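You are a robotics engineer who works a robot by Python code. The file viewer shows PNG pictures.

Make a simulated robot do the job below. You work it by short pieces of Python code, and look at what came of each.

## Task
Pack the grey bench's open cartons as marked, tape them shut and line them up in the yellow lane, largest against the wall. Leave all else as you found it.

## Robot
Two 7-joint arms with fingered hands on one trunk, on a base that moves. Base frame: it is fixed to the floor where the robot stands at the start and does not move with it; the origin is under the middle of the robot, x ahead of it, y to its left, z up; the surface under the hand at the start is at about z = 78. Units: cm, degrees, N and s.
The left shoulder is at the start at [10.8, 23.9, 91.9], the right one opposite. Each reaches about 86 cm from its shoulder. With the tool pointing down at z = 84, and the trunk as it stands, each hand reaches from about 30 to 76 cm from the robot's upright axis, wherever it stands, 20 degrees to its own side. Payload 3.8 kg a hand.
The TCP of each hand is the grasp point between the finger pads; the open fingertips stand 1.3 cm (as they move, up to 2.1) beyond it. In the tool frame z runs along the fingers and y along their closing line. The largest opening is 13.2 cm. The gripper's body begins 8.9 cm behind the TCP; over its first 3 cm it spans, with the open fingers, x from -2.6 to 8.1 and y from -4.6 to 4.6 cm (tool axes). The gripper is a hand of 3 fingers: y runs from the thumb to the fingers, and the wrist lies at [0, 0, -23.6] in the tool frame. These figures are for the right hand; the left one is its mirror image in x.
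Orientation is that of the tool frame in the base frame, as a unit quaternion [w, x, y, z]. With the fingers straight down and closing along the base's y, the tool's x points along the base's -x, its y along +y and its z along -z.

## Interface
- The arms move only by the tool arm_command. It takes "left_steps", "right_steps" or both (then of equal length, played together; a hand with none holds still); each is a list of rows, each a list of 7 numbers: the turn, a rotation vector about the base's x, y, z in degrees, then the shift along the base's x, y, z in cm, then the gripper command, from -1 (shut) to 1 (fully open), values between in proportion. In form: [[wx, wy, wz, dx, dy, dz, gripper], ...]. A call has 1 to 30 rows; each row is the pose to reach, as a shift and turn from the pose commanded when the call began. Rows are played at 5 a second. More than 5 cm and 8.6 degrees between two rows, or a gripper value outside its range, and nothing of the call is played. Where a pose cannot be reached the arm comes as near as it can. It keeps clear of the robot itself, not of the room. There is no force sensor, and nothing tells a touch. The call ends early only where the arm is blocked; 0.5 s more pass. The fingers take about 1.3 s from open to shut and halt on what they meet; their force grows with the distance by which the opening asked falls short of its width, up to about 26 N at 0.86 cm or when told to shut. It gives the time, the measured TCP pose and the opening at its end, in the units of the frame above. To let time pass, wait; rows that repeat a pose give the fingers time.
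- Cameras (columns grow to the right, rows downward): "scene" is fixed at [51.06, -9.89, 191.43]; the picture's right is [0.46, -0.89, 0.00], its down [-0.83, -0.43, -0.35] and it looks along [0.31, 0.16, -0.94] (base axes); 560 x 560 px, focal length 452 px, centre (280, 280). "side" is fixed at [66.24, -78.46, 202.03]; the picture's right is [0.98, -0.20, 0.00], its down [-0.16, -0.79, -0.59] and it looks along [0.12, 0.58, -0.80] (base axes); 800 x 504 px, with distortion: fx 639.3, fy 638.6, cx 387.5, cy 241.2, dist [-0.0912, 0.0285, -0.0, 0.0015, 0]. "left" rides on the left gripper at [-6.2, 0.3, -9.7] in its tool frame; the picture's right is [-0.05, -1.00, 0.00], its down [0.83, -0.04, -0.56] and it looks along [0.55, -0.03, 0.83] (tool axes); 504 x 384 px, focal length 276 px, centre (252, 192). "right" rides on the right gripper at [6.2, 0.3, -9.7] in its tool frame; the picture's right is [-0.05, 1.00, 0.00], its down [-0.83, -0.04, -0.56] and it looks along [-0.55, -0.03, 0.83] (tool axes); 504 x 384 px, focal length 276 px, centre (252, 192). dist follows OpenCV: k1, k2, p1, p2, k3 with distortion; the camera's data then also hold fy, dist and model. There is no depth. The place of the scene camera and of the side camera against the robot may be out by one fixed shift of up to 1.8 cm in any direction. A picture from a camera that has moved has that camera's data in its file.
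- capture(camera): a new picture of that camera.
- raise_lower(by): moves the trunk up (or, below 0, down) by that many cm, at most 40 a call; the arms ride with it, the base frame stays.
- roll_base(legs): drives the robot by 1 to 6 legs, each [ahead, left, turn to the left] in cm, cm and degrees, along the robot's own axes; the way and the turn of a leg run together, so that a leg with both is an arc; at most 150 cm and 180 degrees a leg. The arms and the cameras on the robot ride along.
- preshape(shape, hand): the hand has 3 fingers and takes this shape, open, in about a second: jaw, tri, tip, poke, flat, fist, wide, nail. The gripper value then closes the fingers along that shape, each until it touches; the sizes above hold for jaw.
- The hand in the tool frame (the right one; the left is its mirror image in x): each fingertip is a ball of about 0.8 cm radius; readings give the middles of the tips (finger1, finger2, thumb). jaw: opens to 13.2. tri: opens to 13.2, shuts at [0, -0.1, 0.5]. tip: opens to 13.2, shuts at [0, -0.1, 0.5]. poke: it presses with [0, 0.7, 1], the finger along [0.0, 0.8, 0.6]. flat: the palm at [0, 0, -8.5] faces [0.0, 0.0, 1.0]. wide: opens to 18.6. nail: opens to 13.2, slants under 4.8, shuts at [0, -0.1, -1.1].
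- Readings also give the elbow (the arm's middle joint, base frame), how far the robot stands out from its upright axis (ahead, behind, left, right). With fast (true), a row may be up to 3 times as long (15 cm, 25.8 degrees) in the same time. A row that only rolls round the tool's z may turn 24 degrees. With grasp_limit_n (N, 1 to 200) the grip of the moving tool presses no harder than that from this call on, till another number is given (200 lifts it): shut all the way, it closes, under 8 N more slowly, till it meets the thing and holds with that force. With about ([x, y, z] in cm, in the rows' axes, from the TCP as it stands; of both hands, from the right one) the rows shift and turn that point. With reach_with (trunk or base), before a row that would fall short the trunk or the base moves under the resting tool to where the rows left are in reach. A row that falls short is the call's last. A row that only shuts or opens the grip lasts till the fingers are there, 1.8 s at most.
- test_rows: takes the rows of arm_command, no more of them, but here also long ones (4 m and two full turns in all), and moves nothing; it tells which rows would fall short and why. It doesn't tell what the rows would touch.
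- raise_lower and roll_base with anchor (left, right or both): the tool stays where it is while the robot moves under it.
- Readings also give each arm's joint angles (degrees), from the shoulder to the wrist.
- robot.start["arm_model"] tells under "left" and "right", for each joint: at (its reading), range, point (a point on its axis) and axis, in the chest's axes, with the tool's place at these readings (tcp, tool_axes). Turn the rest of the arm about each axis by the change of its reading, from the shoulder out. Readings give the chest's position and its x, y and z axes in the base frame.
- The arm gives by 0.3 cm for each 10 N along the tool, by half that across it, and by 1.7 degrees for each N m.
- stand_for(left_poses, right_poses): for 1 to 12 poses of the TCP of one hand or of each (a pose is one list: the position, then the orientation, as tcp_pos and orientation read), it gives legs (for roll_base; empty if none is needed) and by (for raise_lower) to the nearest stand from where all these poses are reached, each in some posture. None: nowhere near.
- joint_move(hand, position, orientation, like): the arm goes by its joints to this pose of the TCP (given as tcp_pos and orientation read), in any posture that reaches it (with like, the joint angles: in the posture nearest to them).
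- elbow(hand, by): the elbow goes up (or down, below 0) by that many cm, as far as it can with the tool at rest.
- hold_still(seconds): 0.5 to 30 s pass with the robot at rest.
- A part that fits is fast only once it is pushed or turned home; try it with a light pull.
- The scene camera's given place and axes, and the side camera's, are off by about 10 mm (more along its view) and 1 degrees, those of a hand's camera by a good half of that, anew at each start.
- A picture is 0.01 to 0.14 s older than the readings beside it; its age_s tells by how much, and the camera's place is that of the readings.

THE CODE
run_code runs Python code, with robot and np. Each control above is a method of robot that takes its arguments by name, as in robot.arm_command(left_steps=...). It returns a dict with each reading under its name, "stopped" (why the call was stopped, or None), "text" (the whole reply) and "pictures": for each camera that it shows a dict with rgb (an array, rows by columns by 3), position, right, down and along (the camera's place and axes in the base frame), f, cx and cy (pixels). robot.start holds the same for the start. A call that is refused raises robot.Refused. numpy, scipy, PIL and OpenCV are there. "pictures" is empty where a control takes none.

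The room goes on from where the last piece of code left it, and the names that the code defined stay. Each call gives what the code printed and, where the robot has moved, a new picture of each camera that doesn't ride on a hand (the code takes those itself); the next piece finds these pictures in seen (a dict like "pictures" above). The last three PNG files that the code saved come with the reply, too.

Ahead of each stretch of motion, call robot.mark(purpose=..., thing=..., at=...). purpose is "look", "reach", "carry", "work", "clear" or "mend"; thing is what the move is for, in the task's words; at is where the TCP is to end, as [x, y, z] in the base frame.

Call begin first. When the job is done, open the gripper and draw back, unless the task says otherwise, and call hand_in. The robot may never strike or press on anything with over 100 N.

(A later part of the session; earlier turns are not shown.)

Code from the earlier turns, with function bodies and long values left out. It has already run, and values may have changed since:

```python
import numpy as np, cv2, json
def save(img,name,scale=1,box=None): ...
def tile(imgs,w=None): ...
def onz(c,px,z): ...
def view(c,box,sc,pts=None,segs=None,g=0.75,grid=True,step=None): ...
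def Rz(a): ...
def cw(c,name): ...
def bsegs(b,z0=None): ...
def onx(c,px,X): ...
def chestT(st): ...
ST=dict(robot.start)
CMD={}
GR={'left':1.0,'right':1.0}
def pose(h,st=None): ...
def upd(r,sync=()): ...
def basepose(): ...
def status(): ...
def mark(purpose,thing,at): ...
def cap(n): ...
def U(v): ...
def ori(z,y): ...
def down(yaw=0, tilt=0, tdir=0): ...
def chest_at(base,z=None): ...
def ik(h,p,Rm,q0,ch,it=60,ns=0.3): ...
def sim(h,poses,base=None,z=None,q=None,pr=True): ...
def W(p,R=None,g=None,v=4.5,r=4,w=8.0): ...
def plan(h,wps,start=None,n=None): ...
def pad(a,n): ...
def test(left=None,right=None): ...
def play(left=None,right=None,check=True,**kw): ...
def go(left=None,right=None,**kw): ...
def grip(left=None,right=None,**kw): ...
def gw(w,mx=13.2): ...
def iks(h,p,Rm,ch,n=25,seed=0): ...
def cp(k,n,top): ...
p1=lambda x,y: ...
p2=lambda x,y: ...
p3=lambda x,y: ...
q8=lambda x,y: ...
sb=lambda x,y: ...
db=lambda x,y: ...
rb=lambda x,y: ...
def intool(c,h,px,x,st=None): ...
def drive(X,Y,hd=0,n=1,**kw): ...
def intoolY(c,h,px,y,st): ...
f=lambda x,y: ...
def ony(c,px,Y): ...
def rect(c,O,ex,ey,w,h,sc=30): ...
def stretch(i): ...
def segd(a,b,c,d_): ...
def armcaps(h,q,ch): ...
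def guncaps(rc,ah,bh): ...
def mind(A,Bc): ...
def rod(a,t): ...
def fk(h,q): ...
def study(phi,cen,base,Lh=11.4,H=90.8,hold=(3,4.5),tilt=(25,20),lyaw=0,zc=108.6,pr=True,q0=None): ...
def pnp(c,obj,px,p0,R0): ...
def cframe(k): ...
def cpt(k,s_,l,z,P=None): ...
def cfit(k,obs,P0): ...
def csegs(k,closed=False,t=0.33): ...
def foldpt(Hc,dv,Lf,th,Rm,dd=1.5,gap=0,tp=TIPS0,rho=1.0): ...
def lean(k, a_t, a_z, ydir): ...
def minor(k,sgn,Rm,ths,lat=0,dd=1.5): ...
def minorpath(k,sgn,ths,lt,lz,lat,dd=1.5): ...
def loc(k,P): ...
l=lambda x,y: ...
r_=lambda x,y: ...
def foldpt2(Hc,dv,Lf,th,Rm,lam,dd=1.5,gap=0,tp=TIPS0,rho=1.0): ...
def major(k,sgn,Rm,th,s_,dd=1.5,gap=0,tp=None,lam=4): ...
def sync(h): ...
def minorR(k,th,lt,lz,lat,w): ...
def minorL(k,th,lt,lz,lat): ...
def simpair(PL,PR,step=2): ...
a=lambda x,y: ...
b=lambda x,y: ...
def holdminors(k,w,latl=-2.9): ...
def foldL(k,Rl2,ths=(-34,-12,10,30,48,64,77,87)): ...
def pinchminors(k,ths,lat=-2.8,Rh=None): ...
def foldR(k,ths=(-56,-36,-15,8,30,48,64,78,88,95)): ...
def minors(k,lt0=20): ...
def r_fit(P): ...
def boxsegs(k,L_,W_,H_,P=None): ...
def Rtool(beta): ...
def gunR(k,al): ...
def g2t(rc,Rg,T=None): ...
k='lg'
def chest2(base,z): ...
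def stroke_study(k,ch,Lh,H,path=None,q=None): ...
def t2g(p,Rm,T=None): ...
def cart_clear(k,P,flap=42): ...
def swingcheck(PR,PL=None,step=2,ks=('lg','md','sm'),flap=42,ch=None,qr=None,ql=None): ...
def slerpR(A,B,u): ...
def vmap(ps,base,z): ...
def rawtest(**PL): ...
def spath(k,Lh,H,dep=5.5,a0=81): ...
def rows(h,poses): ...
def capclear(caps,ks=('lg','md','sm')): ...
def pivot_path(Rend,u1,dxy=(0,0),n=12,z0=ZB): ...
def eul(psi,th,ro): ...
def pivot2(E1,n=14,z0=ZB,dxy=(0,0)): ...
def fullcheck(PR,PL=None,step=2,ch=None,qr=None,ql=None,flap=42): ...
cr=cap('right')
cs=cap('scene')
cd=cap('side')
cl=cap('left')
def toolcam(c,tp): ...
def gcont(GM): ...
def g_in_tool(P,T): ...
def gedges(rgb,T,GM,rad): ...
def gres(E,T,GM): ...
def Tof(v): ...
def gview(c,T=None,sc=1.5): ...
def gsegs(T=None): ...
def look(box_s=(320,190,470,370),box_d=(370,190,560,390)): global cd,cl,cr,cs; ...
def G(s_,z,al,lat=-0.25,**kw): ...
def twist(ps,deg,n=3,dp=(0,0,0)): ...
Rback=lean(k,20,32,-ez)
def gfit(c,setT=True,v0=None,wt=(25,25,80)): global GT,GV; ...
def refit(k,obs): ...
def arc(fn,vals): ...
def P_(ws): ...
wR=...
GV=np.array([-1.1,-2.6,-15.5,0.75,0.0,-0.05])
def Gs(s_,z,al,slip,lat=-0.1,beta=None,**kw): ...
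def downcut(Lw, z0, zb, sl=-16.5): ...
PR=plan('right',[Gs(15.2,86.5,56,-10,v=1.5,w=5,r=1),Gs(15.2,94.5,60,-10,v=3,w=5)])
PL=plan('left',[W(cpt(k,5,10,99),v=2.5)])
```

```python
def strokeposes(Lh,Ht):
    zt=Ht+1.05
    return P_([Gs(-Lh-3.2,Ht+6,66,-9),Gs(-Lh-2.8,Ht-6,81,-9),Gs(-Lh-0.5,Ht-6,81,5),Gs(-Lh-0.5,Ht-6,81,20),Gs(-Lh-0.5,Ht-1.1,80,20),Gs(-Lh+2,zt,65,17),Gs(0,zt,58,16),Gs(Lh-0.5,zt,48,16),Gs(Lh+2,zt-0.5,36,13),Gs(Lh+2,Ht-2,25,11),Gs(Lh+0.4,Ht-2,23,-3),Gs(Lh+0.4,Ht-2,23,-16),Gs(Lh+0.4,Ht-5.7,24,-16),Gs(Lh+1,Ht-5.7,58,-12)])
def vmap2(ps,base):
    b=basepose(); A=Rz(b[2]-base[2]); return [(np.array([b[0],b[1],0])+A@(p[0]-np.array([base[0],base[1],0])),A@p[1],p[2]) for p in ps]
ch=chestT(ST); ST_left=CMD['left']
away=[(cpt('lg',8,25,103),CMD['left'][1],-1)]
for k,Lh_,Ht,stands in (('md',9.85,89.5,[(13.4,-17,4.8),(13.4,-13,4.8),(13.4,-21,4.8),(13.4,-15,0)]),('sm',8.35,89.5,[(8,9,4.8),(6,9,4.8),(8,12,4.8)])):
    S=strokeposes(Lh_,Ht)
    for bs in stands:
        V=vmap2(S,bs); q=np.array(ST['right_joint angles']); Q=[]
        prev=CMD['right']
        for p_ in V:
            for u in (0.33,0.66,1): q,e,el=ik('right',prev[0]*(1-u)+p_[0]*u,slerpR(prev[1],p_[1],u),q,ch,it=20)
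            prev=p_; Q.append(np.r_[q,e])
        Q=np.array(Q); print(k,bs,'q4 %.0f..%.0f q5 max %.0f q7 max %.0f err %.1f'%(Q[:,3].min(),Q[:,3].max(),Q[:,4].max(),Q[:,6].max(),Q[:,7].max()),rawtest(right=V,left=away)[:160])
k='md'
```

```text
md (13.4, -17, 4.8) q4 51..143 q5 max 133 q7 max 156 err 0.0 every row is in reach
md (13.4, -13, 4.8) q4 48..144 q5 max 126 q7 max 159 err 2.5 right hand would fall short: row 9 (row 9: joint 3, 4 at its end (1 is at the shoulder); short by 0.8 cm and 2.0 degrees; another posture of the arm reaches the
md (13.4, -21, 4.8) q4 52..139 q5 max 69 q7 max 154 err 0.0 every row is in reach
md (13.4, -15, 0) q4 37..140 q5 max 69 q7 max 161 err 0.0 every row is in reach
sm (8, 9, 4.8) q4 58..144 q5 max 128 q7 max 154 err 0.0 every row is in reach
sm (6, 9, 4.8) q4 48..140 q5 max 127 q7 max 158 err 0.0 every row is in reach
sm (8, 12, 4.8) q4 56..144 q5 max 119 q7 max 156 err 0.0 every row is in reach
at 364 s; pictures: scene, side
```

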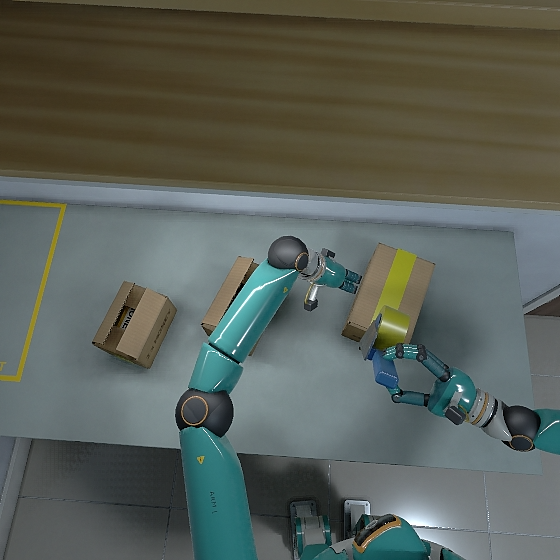

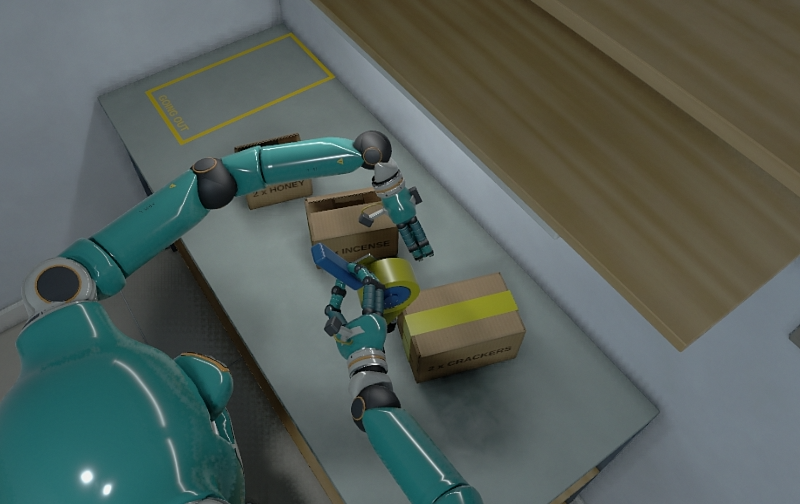

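```python
k='md'; c,et,ez=cframe(k); Lh=9.85; Ht=89.5; bs=(12.4,-18.5,4.8)
Rhold=lean(k,15,4.5,-ez)
tR=vmap2(P_([Gs(-Lh-3.4,96,66,-10)]),bs)[0]; tL=vmap2([(cpt(k,6.2,0,98.5),Rhold,gw(3.8))],bs)[0]
p0=CMD['right'][0]
PR=plan('right',[W(p0+[6,-4,1.5],r=3),W(tR[0],tR[1])])
PL=[(*CMD['left'],GR['left'])]*5+plan('left',[W(*tL,v=3)])
k='lg'; fullcheck(PR,PL,flap=0,step=2); k='md'
mark('carry','tape gun to the far end of the medium carton',Gs(-Lh-3.4,96,66,-10)['p'])
play(left=PL,right=PR)
drive(*bs)
look(box_s=(170,190,330,370),box_d=(270,110,470,310))
```

```text
0 [ 59. -49. 114.] rol [ 66. -50.  95.] tilt 92 gun-cart 3.4 top 123 arm 21.0 knuck L 3.8 knuck roll T 19.6 fore e 0.0 0.0 [102  76 -97 132 121  25  21]
2 [ 66. -53. 115.] rol [ 72. -54.  96.] tilt 92 gun-cart 3.9 top 124 arm 20.3 knuck L 3.4 knuck roll T 26.4 fore e 0.0 0.0 [ 91  78 -83 118  83  14  61]
4 [ 73. -55. 115.] rol [ 79. -56.  96.] tilt 91 gun-cart 4.0 top 125 arm 19.7 knuck L 5.9 knuck roll T 30.2 fore e 0.0 0.0 [101  73 -96 101  58  22  93]
6 [ 81. -57. 116.] rol [ 86. -58.  96.] tilt 90 gun-cart 4.0 top 125 arm 19.4 knuck L 10.6 knuck roll T 30.0 fore e 0.0 0.0 [ 106   65 -104   80   47   32  112]
8 [ 83. -57. 116.] rol [ 87. -58.  96.] tilt 90 gun-cart 4.1 top 125 arm 19.4 knuck L 10.9 palm knuck T 29.6 fore e 0.0 0.0 [ 106   62 -104   73   43   35  118]
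9 [ 83. -57. 116.] rol [ 87. -58.  96.] tilt 90 gun-cart 4.1 top 125 arm 19.4 knuck L 10.6 wrist knuck T 29.6 fore e 0.0 0.0 [ 105   62 -102   73   42   34  119]
t 370.6 base [ 12.98 -19.67   4.2 ] chest [ 12.81 -19.39 116.76] bow 12.3 stopped None
left [ 68.97 -18.35  98.29] z [ 0.22 -0.17 -0.96] y [-0.39 -0.92  0.07] w 3.8 err [0. 0. 0.] [0. 0. 0.] 
   q [102.1, 32.9, -73.6, 77.6, -92.9, 76.4, 130.3] elb [ 47.29  10.24 120.23]
right [ 82.57 -24.3  115.63] z [ 0.44  0.9  -0.05] y [ 0.76 -0.34  0.55] w 1.85 err [0. 0. 0.] [0. 0. 0.] 
   q [110.2, 61.2, -111.5, 73.8, 51.1, 37.3, 114.0] elb [ 46.42 -57.46 126.17]
gun slip [-2.36 -5.27 -9.94  1.13  0.08 -0.08] inl 82 / 88 rms 0.43
roller [-13.95  -0.54  95.88] alpha 66.6 axis 0.002 0.008 | left [ 5.47 -0.72 98.29]
at 371 s; pictures: scene, side, a.png, b.png, c.png
```

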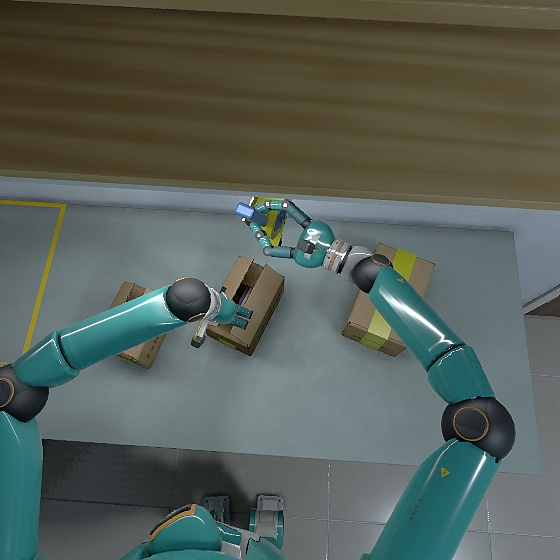

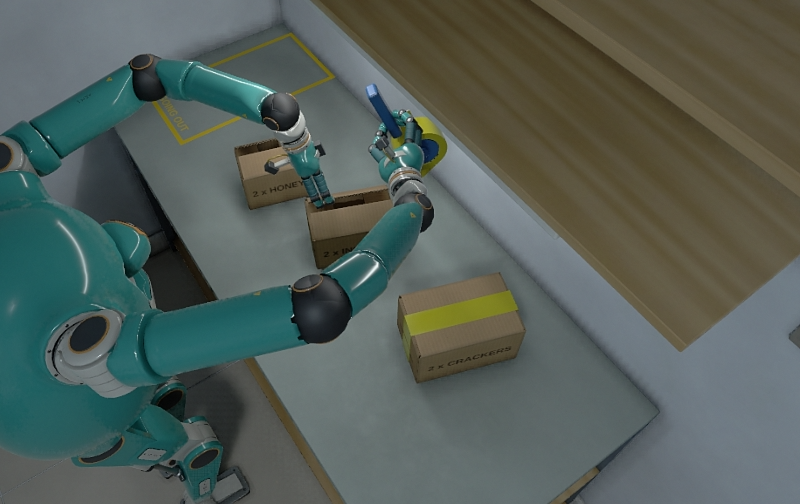

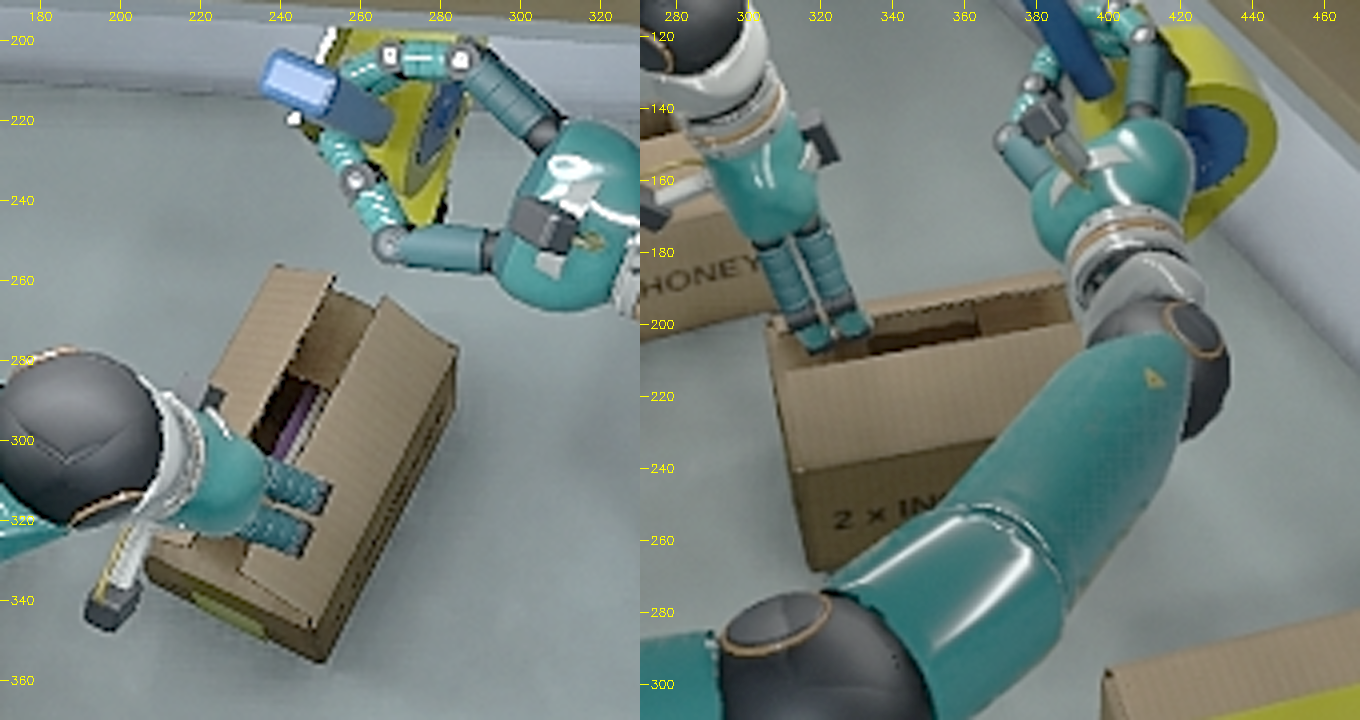

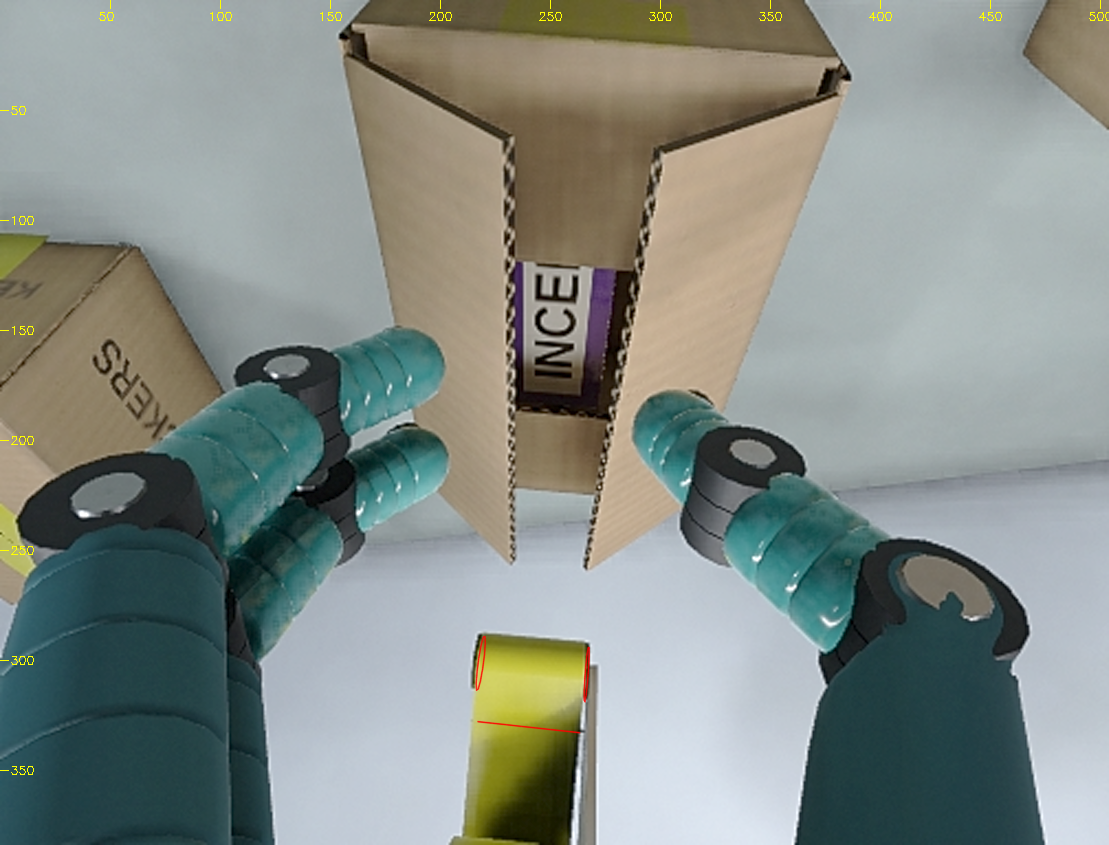

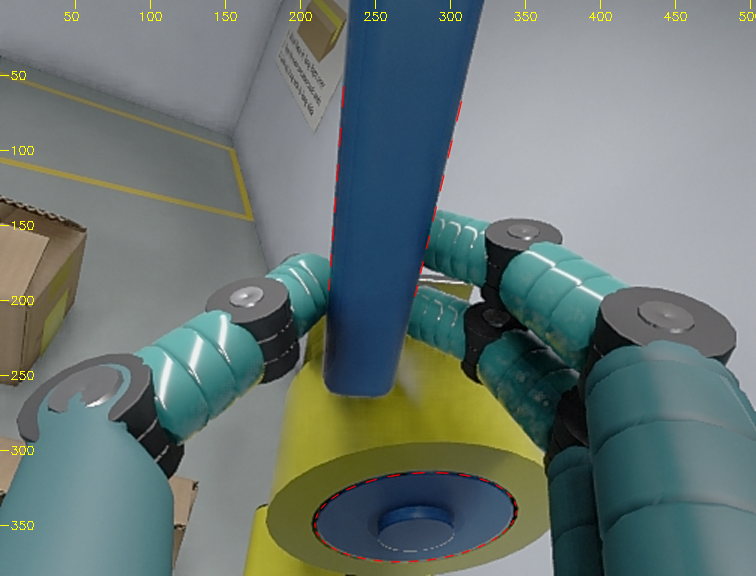

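```python
refit(k,[(cs,(-1,1,1),(238.7,256.3)),(cs,(-1,-1,1),(284.5,276.3)),(cs,(1,-1,1),(248,347.3)),(cs,(1,-1,0),(251,355.5)),(cs,(1,1,0),(207,335.5)),(cd,(1,-1,1),(312.8,241)),(cd,(1,-1,0),(317,268.5)),(cd,(1,1,1),(305,199))])
c,et,ez=cframe(k)
e_=[loc(k,onz(cl,p,93.4)) for p in((232,63),(299,68),(233,256),(267,258))]; print(e_,[loc(k,onz(cl,p,89.3)) for p in((154.5,17),(386.5,35),(162,11),(381,27))])
lat0=(e_[0][1]+e_[1][1])/2; print(lat0)
Rhold=lean(k,15,4.5,-ez)
PL=plan('left',[W(cpt(k,6.2,lat0,95.6),Rhold,v=2.5,r=0.5),W(cpt(k,6.2,lat0,90.35),v=1.5)])
PR=plan('right',[Gs(-Lh-3.2,88,76,-10,v=3,r=1.5),Gs(-Lh-2.9,Ht-6,81,-9.5,v=2)])
mark('work','long flaps of the medium carton',PL[-1][0])
play(left=PL,right=PR)
look(box_s=(170,190,330,370),box_d=(270,110,470,310))
```

```text
md [ 74.38 -19.74 -21.81] [ 0.3 -0.  -0.5  0.2 -0.  -0.4 -0.1  0.9  1.2  0.2  0.2 -0.7  0.2  0.3 -0.2 -0.5]
[array([ 9.41, -1.69, 93.4 ]), array([ 9.44,  1.31, 93.4 ]), array([-8.64, -1.74, 93.4 ]), array([-8.39,  1.45, 93.4 ])] [array([ 9.67, -6.42, 89.3 ]), array([ 9.71,  6.03, 89.3 ]), array([ 9.98, -5.95, 89.3 ]), array([10.06,  5.6 , 89.3 ])]
-0.18998752780894246
t 373.0 base [ 12.99 -19.67   4.2 ] chest [ 12.78 -19.31 116.67] bow 12.2 stopped None
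left [ 68.58 -17.85  91.18] z [ 0.22 -0.16 -0.96] y [-0.39 -0.92  0.07] w 3.61 err [ 0.03 -0.24  0.83] [ 0.31 -0.38  0.09] 
   q [96.1, 31.7, -76.8, 78.7, -98.3, 70.8, 131.5] elb [ 46.86  10.94 116.6 ]
right [ 86.47 -25.13 103.88] z [ 0.43  0.9  -0.07] y [ 0.87 -0.39  0.32] w 1.86 err [0.05 0.11 0.11] [ 0.02 -0.29 -0.07] 
   q [96.7, 47.4, -112.7, 50.0, 50.5, 49.3, 128.5] elb [ 49.82 -52.79 117.7 ]
gun slip [-2.73 -5.18 -8.91  1.15  0.07 -0.08] inl 87 / 88 rms 0.36
roller [-13.07   0.    83.59] alpha 80.2 axis 0.005 -0.001 | left [ 6.09 -0.4  91.18]
at 373 s; pictures: scene, side, a.png, b.png, c.png
```

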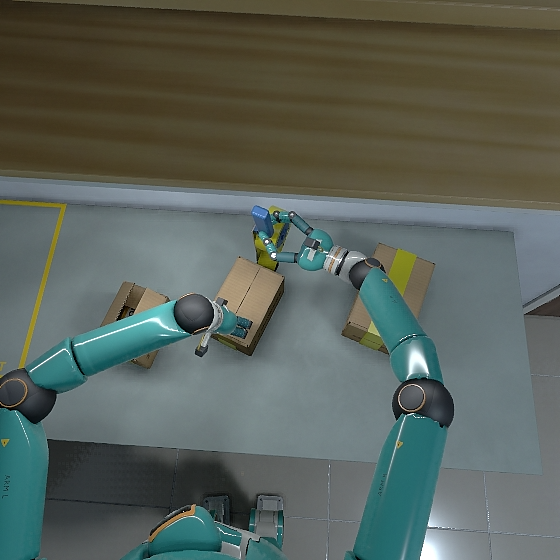

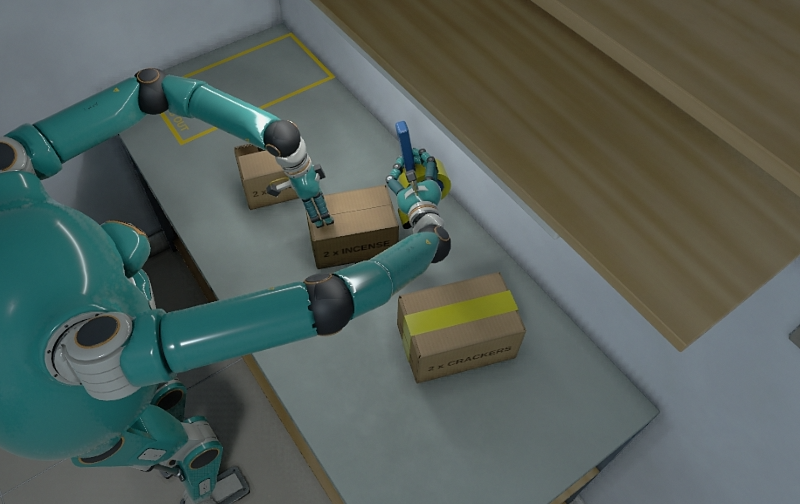

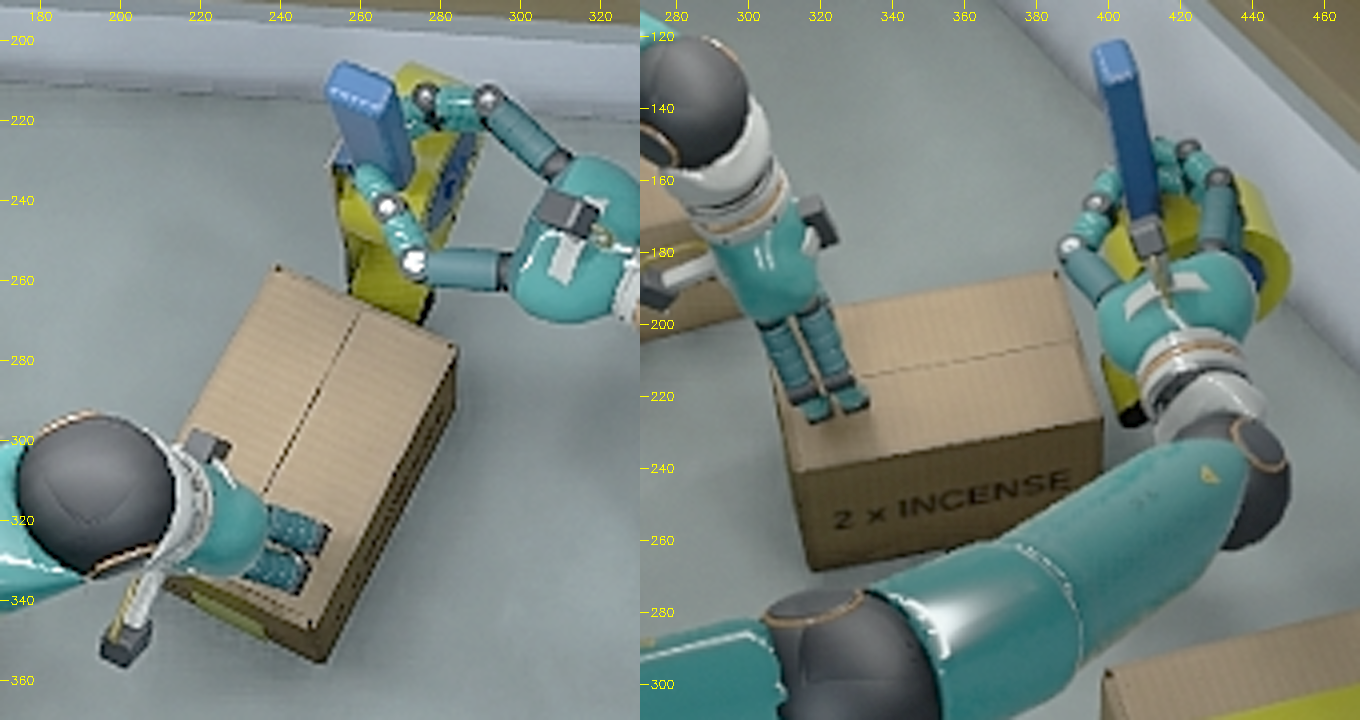

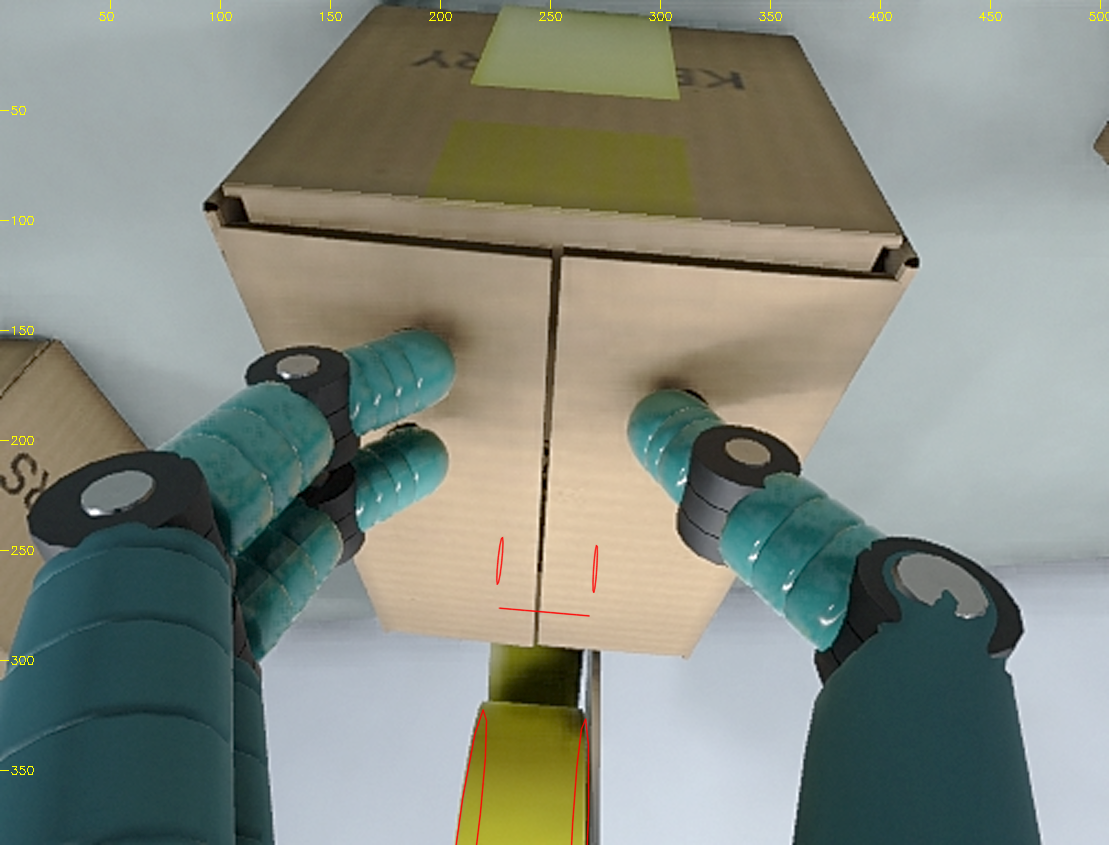

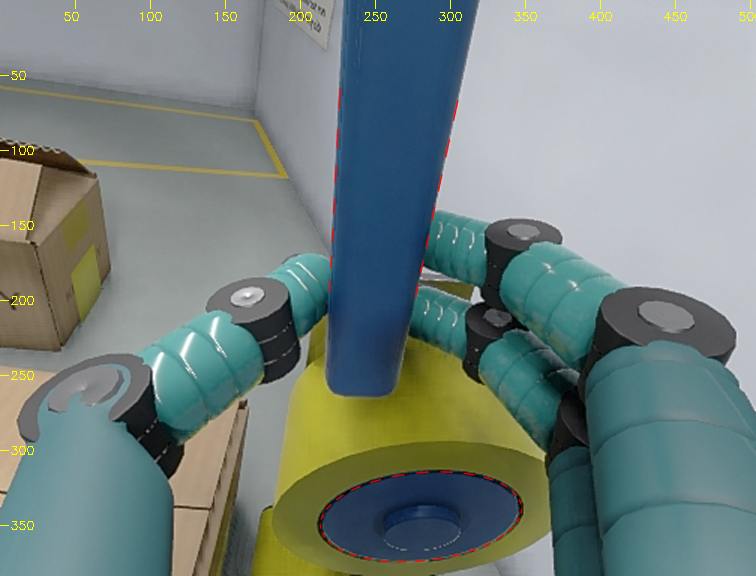

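```python
PR=plan('right',[Gs(-Lh-1.2,Ht-6,82,-8.5,-0.3,v=1.2,r=0.1),Gs(-Lh-0.45,Ht-6,82,20,-0.3,beta=-6.5,w=6)])
mark('work','tape on the far end of the medium carton',PR[-1][0])
play(left=[(*CMD['left'],GR['left'])],right=PR)
def look(box_s=(320,190,470,370),box_d=(370,190,560,390),slip=None):
    global cs,cd,cl,cr
    cr=cap('right'); cs=cap('scene'); cd=cap('side'); cl=cap('left'); status()
    if slip is not None: GV[2]=slip
    gfit(cr,wt=(8,15,80))
    rc,Rg=t2g(*pose('right')); c,et,ez=cframe(k)
    print('roller',loc(k,rc),'cmd',loc(k,t2g(*CMD['right'])[0]),'alpha %.1f'%np.degrees(np.arctan2(Rg[2,0],Rg[:,0]@et)),'axis %.3f %.3f'%(Rg[:,2]@et,Rg[2,2]),'| left',loc(k,pose('left')[0]),ST['right_fingertips'])
    save(tile([view(cs,box_s,4),view(cd,box_d,3.6)]),'a.png')
    save(tile([view(cl,(0,0,504,384),1.5,segs=gsegs()),gview(cr)]),'b.png')
BS,BD=(170,190,330,370),(270,110,470,310)
look(BS,BD,slip=20)
save(tile([view(cr,(240,320,400,384),5,g=0.6),view(cd,(385,195,435,245),10,g=0.6)]),'c.png')
```

```text
t 374.9 base [ 12.99 -19.67   4.2 ] chest [ 12.76 -19.36 116.71] bow 12.1 stopped None
left [ 68.48 -17.96  91.28] z [ 0.21 -0.16 -0.96] y [-0.39 -0.92  0.07] w 3.75 err [-0.08 -0.35  0.93] [ 0.15 -0.19 -0.06] 
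   q [96.0, 31.7, -76.8, 78.7, -98.1, 70.7, 131.4] elb [ 47.24  11.06 116.53]
right [ 84.45 -25.   103.91] z [ 0.42  0.9  -0.11] y [ 0.89 -0.43 -0.17] w 1.86 err [ 0.05 -0.35  0.12] [-0.83 -1.81 -0.33] 
   q [101.0, 50.2, -118.5, 58.6, 55.3, 47.2, 153.0] elb [ 49.41 -53.94 120.3 ]
gun slip [-1.95 -9.25 19.69  1.41 -0.14 -0.09] inl 53 / 55 rms 0.63
roller [-11.39   0.34  83.41] cmd [-10.49   0.68  83.3 ] alpha 80.1 axis -0.020 0.046 | left [ 6.14 -0.55 91.28] [[1.23, 1.39, 0.43], [-1.15, 2.07, 0.65], [-0.04, -1.64, 0.32]]
at 375 s; pictures: scene, side, a.png, b.png, c.png
```

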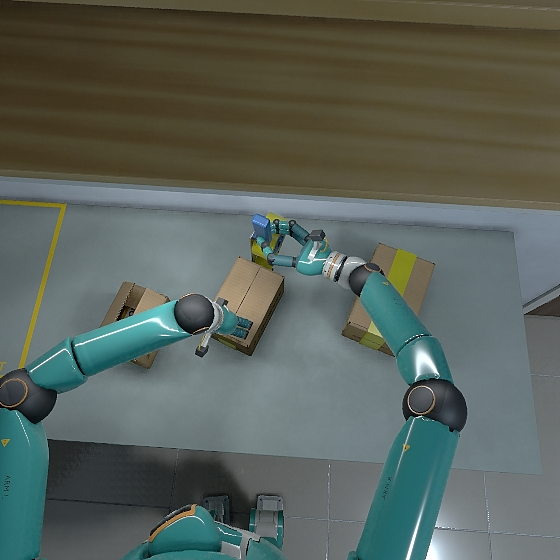

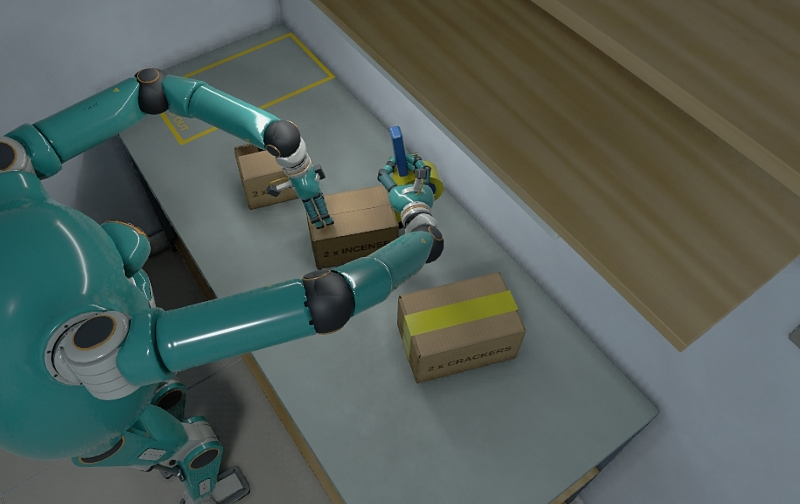

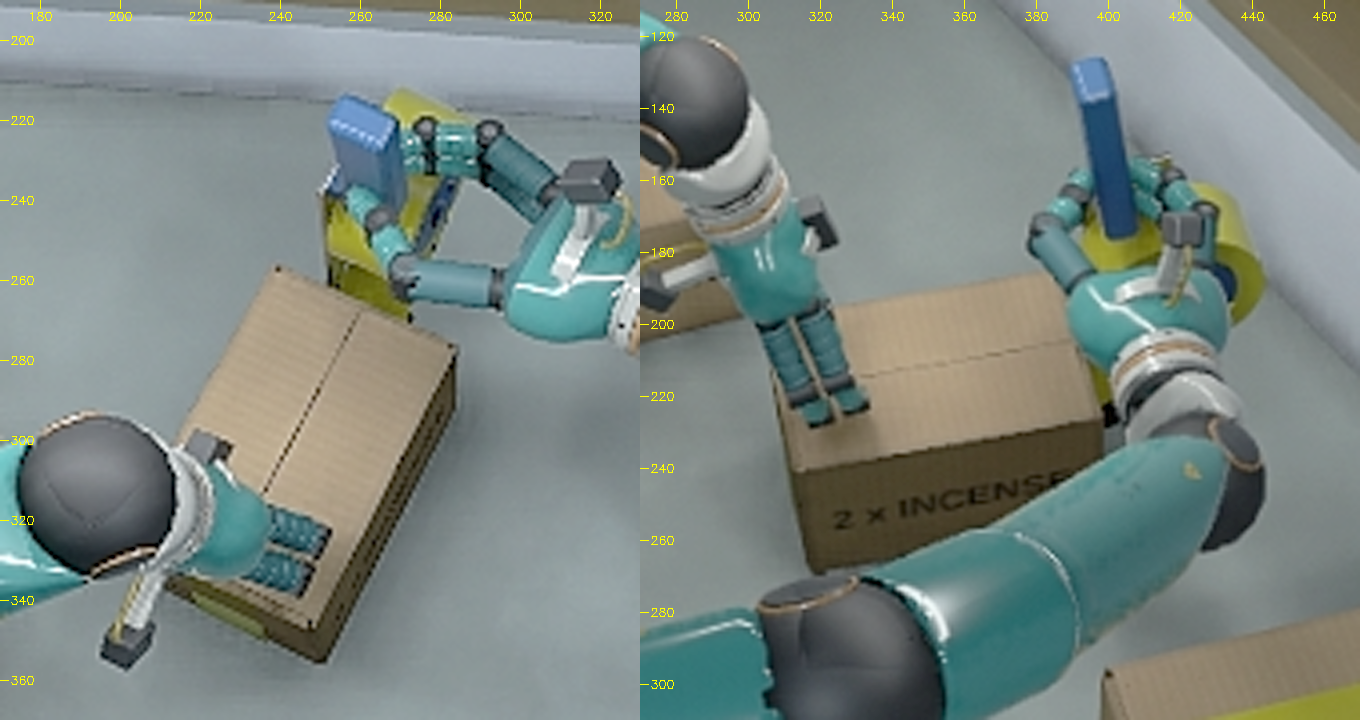

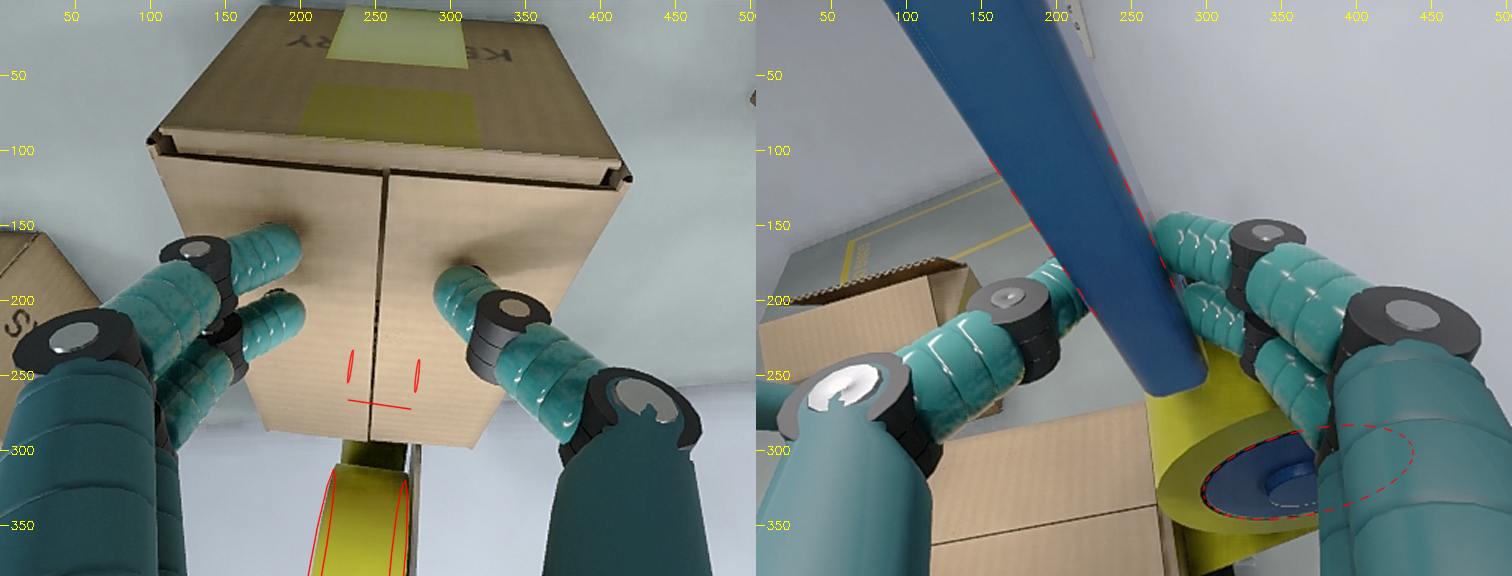

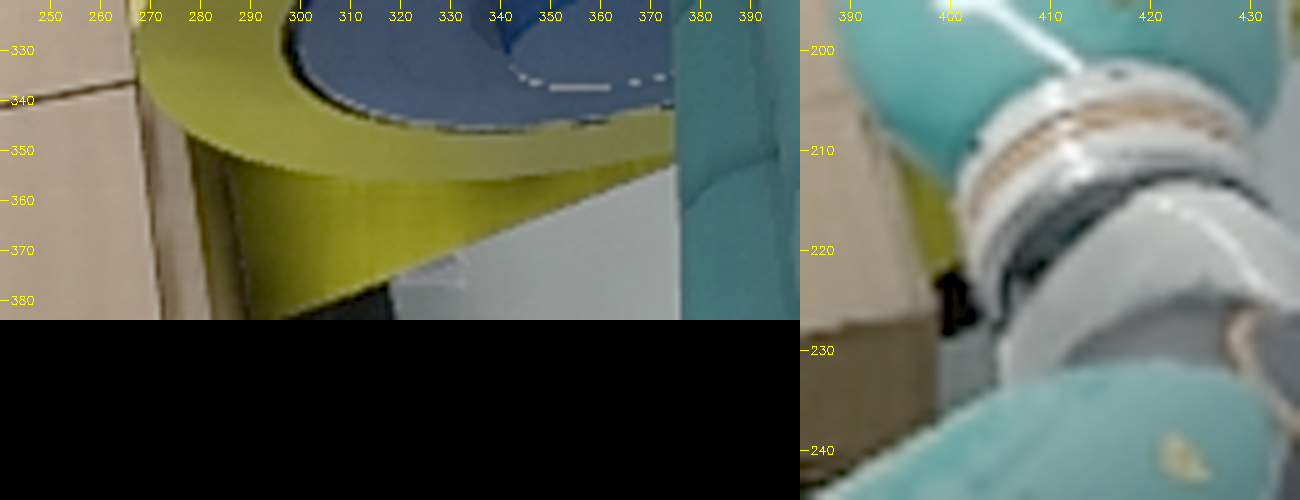

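```python
def P_gun(ws): return ws
zt=Ht+1.1
wR=[Gs(-Lh-0.7,Ht-1.1,80,19.7,0.3,v=1.0,r=0.3),Gs(-Lh-0.2,Ht+0.35,78,19.5,0,beta=-8,v=0.7,r=0.3,w=3.5),Gs(-Lh+0.7,zt-0.2,74,18.5,0,beta=-6.5,v=0.7,r=0.3,w=3.5),Gs(-Lh+2,zt-0.2,69,17.5,-0.1,beta=-5,v=0.9,r=0.3,w=3.5),Gs(-3.3,zt-0.2,67,17.5,-0.1,beta=-4.5,v=1.2)]
PR=plan('right',wR); print(len(PR)); fullcheck(PR,flap=0,step=4)
mark('work','tape along the seam of the medium carton',PR[-1][0])
play(left=[(*CMD['left'],GR['left'])],right=PR)
look(BS,BD)
```

```text
21
0 [ 84. -25. 104.] rol [ 84. -23.  84.] tilt 92 gun-cart 0.0 top 114 arm 11.6 fore L 12.5 wrist knuck T 27.9 fore e 0.0 0.0 [ 101   50 -118   59   53   47  156]
4 [ 84. -24. 108.] rol [ 84. -23.  88.] tilt 90 gun-cart 0.0 top 118 arm 15.9 knuck L 12.8 wrist knuck T 28.2 fore e 0.0 0.0 [ 107   52 -120   62   51   44  159]
8 [ 83. -24. 110.] rol [ 84. -23.  90.] tilt 91 gun-cart 0.0 top 120 arm 17.7 fore L 12.0 wrist knuck T 28.8 fore e 0.0 0.0 [ 110   56 -118   69   52   41  155]
12 [ 80. -23. 111.] rol [ 84. -22.  90.] tilt 93 gun-cart 0.0 top 120 arm 17.3 fore L 9.6 wrist knuck T 29.5 fore e 0.0 0.0 [ 108   61 -112   79   54   35  142]
16 [ 77. -21. 110.] rol [ 82. -21.  91.] tilt 94 gun-cart 0.0 top 120 arm 16.6 fore L 6.3 wrist knuck T 30.1 fore e 0.0 0.0 [ 103   65 -104   90   58   28  127]
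20 [ 73. -20. 110.] rol [ 79. -20.  91.] tilt 94 gun-cart 0.0 top 120 arm 17.2 fore L 2.5 fore handle T 29.6 fore e 0.0 0.0 [ 97  68 -96 100  65  21 114]
t 379.6 base [ 12.99 -19.67   4.2 ] chest [ 12.74 -19.35 116.84] bow 12.0 stopped None
left [ 68.5  -17.93  91.1 ] z [ 0.22 -0.16 -0.96] y [-0.39 -0.92  0.06] w 3.84 err [-0.05 -0.32  0.75] [ 0.49 -0.6  -0.1 ] 
   q [95.9, 31.5, -77.1, 78.6, -98.6, 70.7, 131.6] elb [ 46.9   10.88 116.77]
right [ 72.6  -19.6  110.98] z [ 0.42  0.91 -0.06] y [ 0.91 -0.41  0.11] w 1.76 err [-0.2   0.2   0.63] [-0.05 -0.92  0.19] 
   q [101.5, 68.0, -101.0, 100.2, 69.8, 23.2, 110.3] elb [ 44.51 -61.57 123.96]
gun slip [-2.8  -5.46 10.24  1.48 -0.08 -0.09] inl 59 / 63 rms 0.51
roller [-0.74  0.5  90.54] cmd [-0.7   0.28 89.87] alpha 73.4 axis 0.017 0.022 | left [ 6.13 -0.51 91.1 ] [[1.23, 1.51, 0.32], [-1.17, 1.85, 0.66], [-0.02, -1.72, 0.45]]
at 380 s; pictures: scene, side, a.png, b.png
```

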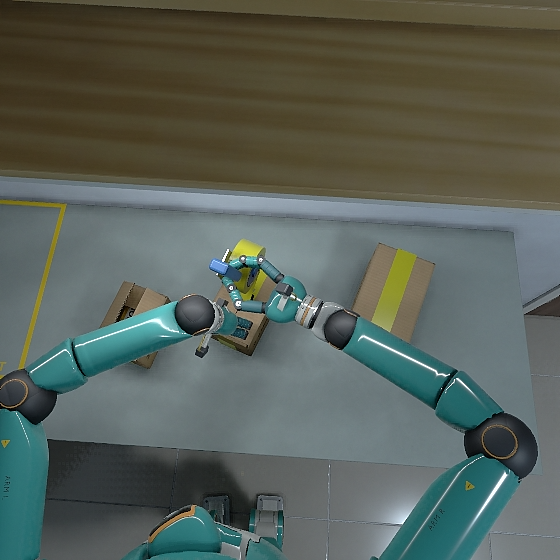

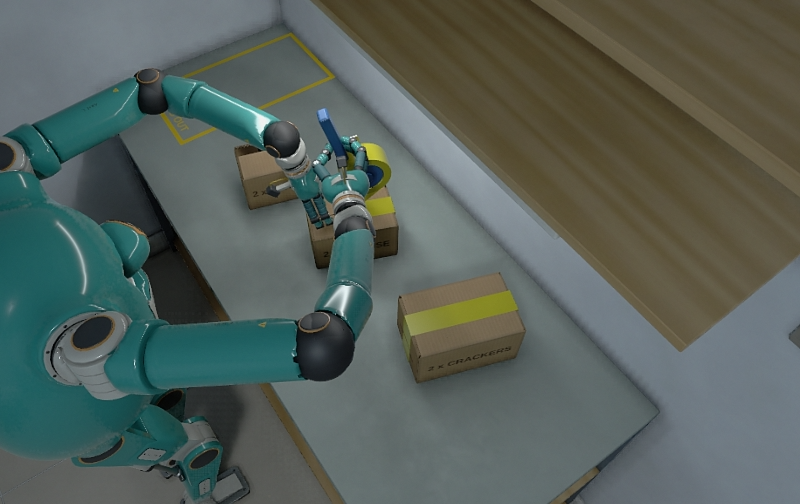

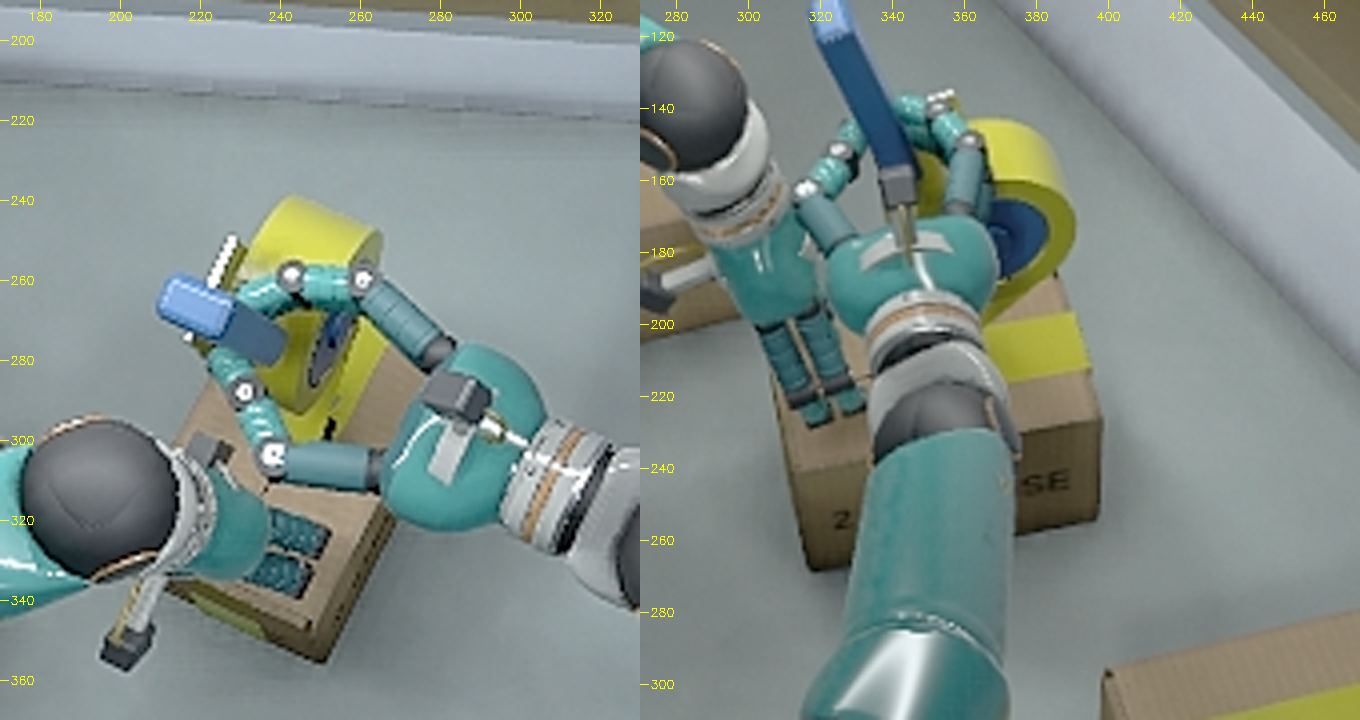

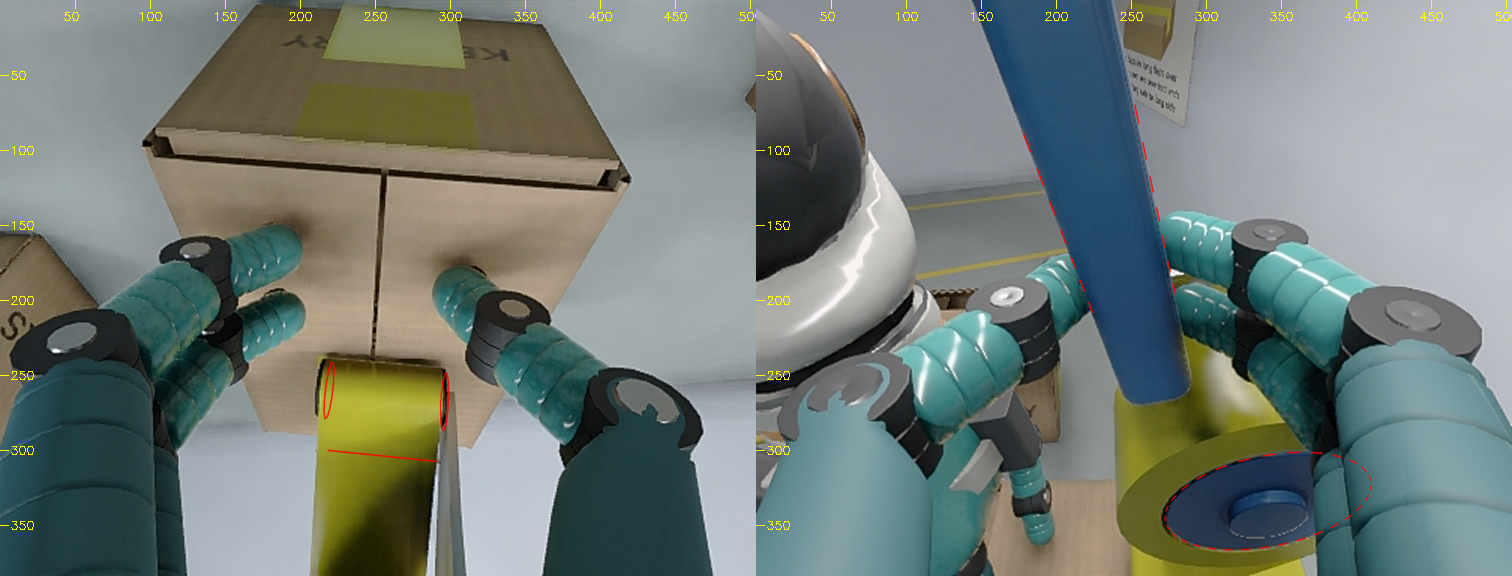

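```python
zt=Ht+1.05; Rback=lean(k,20,32,-ez); sL,lL=1.5,3.8
wR=[Gs(1.5,zt-0.05,61,13,beta=-4.3,v=1.2,r=0.5,w=4),Gs(5.5,zt-0.05,56,14.5,beta=-4.3,v=1.6,r=1),Gs(Lh-0.55,zt-0.05,48,15,beta=-4.3,v=1.5,r=0.3,w=6),Gs(Lh+2.1,zt-0.55,36,12,beta=-4,v=1.5,r=0.8,w=6),Gs(Lh+2,Ht-2,25,10,beta=-4,v=1.5,r=0.4,w=6)]
PR=[(*CMD['right'],-1)]*3+plan('right',wR)
PL=plan('left',[W(cpt(k,7,1.5,93.3),lean(k,17,10,-ez),v=2.5,r=1),W(cpt(k,5.5,10.5,95.5),lean(k,18,28,-ez),r=2,v=4),W(cpt(k,sL,10.3,95),Rback,-1,v=2)])
PL=pad(PL,len(PR)-5)+plan('left',[W(cpt(k,sL,lL+0.5,Ht+3.5),v=2.5,r=1.5),W(cpt(k,sL,lL,Ht+0.7),v=1.2)],start=PL[-1])
PR=pad(PR,len(PL)-1)+plan('right',[Gs(Lh+0.8,Ht-2,25,9,beta=-3.8,v=1.0,r=0.1),Gs(Lh+0.65,Ht-1.7,23,-16,beta=-3,w=7)],start=PR[-1])
print(len(PL),len(PR)); fullcheck(PR[:len(PL)],PL,flap=0,step=2); print(test(left=PL,right=PR))
```

```text
28 33
0 [ 73. -20. 110.] rol [ 75. -20.  90.] tilt 91 gun-cart 0.0 top 120 arm 17.4 fore L 4.0 fore handle T 29.6 fore e 0.0 0.0 [ 100   68 -100  100   68   23  112]
2 [ 73. -20. 110.] rol [ 75. -20.  90.] tilt 91 gun-cart 0.0 top 120 arm 17.4 fore L 4.2 knuck roll T 29.6 fore e 0.0 0.0 [ 99  68 -98 100  67  22 113]
4 [ 71. -19. 110.] rol [ 74. -19.  90.] tilt 91 gun-cart 0.0 top 120 arm 17.4 knuck L 4.7 knuck roll T 28.9 fore e 0.0 0.0 [ 94  69 -91 104  71  18 103]
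6 [ 69. -18. 110.] rol [ 73. -19.  90.] tilt 91 gun-cart 0.0 top 120 arm 17.0 knuck L 2.5 knuck roll T 27.6 fore e 0.0 0.0 [ 85  70 -81 110  82  11  84]
8 [ 67. -17. 110.] rol [ 72. -19.  90.] tilt 91 gun-cart 0.0 top 119 arm 16.7 knuck L 2.1 knuck roll T 26.0 fore e 0.0 0.0 [ 82  70 -77 115 107  10  54]
10 [ 64. -16. 110.] rol [ 70. -18.  90.] tilt 91 gun-cart 0.0 top 119 arm 16.8 knuck L 1.8 knuck roll T 23.7 fore e 0.0 0.0 [ 90  71 -88 120 119  19  42]
12 [ 61. -15. 109.] rol [ 68. -17.  90.] tilt 91 gun-cart 0.0 top 118 arm 17.3 knuck L 2.3 knuck roll T 20.9 fore e 0.0 0.0 [ 95  70 -96 126 126  26  33]
14 [ 59. -14. 109.] rol [ 67. -16.  90.] tilt 91 gun-cart 0.0 top 117 arm 17.8 knuck L 3.2 knuck roll T 18.0 fore e 0.0 0.0 [  99   68 -101  131  131   33   24]
16 [ 56. -13. 108.] rol [ 65. -16.  90.] tilt 91 gun-cart 0.0 top 117 arm 18.5 knuck L 4.6 knuck roll T 15.3 fore e 0.0 0.0 [ 100   65 -105  135  134   40   16]
18 [ 54. -12. 107.] rol [ 64. -15.  90.] tilt 91 gun-cart 0.4 top 115 arm 18.9 knuck L 5.9 knuck roll T 12.9 fore e 0.0 0.0 [ 100   62 -107  138  135   47    7]
20 [ 51. -11. 106.] rol [ 64. -15.  89.] tilt 91 gun-cart 1.0 top 113 arm 19.5 knuck L 7.4 knuck roll T 10.8 fore e 0.0 0.0 [  98   58 -108  140  136   53   -3]
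22 [ 49. -10. 104.] rol [ 63. -15.  89.] tilt 91 gun-cart 1.4 top 110 arm 19.9 knuck L 8.0 knuck roll T 9.4 fore e 0.0 0.0 [  94   54 -109  140  134   57  -13]
24 [ 48. -10. 101.] rol [ 63. -15.  88.] tilt 91 gun-cart 1.1 top 107 arm 18.4 knuck L 4.8 cam roll T 9.4 fore e 0.0 0.0 [  88   50 -109  138  130   59  -22]
26 [ 47. -10.  99.] rol [ 64. -15.  88.] tilt 91 gun-cart 0.9 top 104 arm 16.2 knuck L 4.3 cam roll T 9.6 fore e 0.0 0.0 [  83   49 -107  137  127   58  -29]
27 [ 48. -10.  99.] rol [ 64. -15.  88.] tilt 91 gun-cart 0.3 top 104 arm 16.2 knuck L 3.9 cam roll T 10.2 fore e 0.0 0.0 [  81   50 -105  136  127   56  -30]
(True, 'every row is in reach')
at 380 s; pictures: scene, side
```

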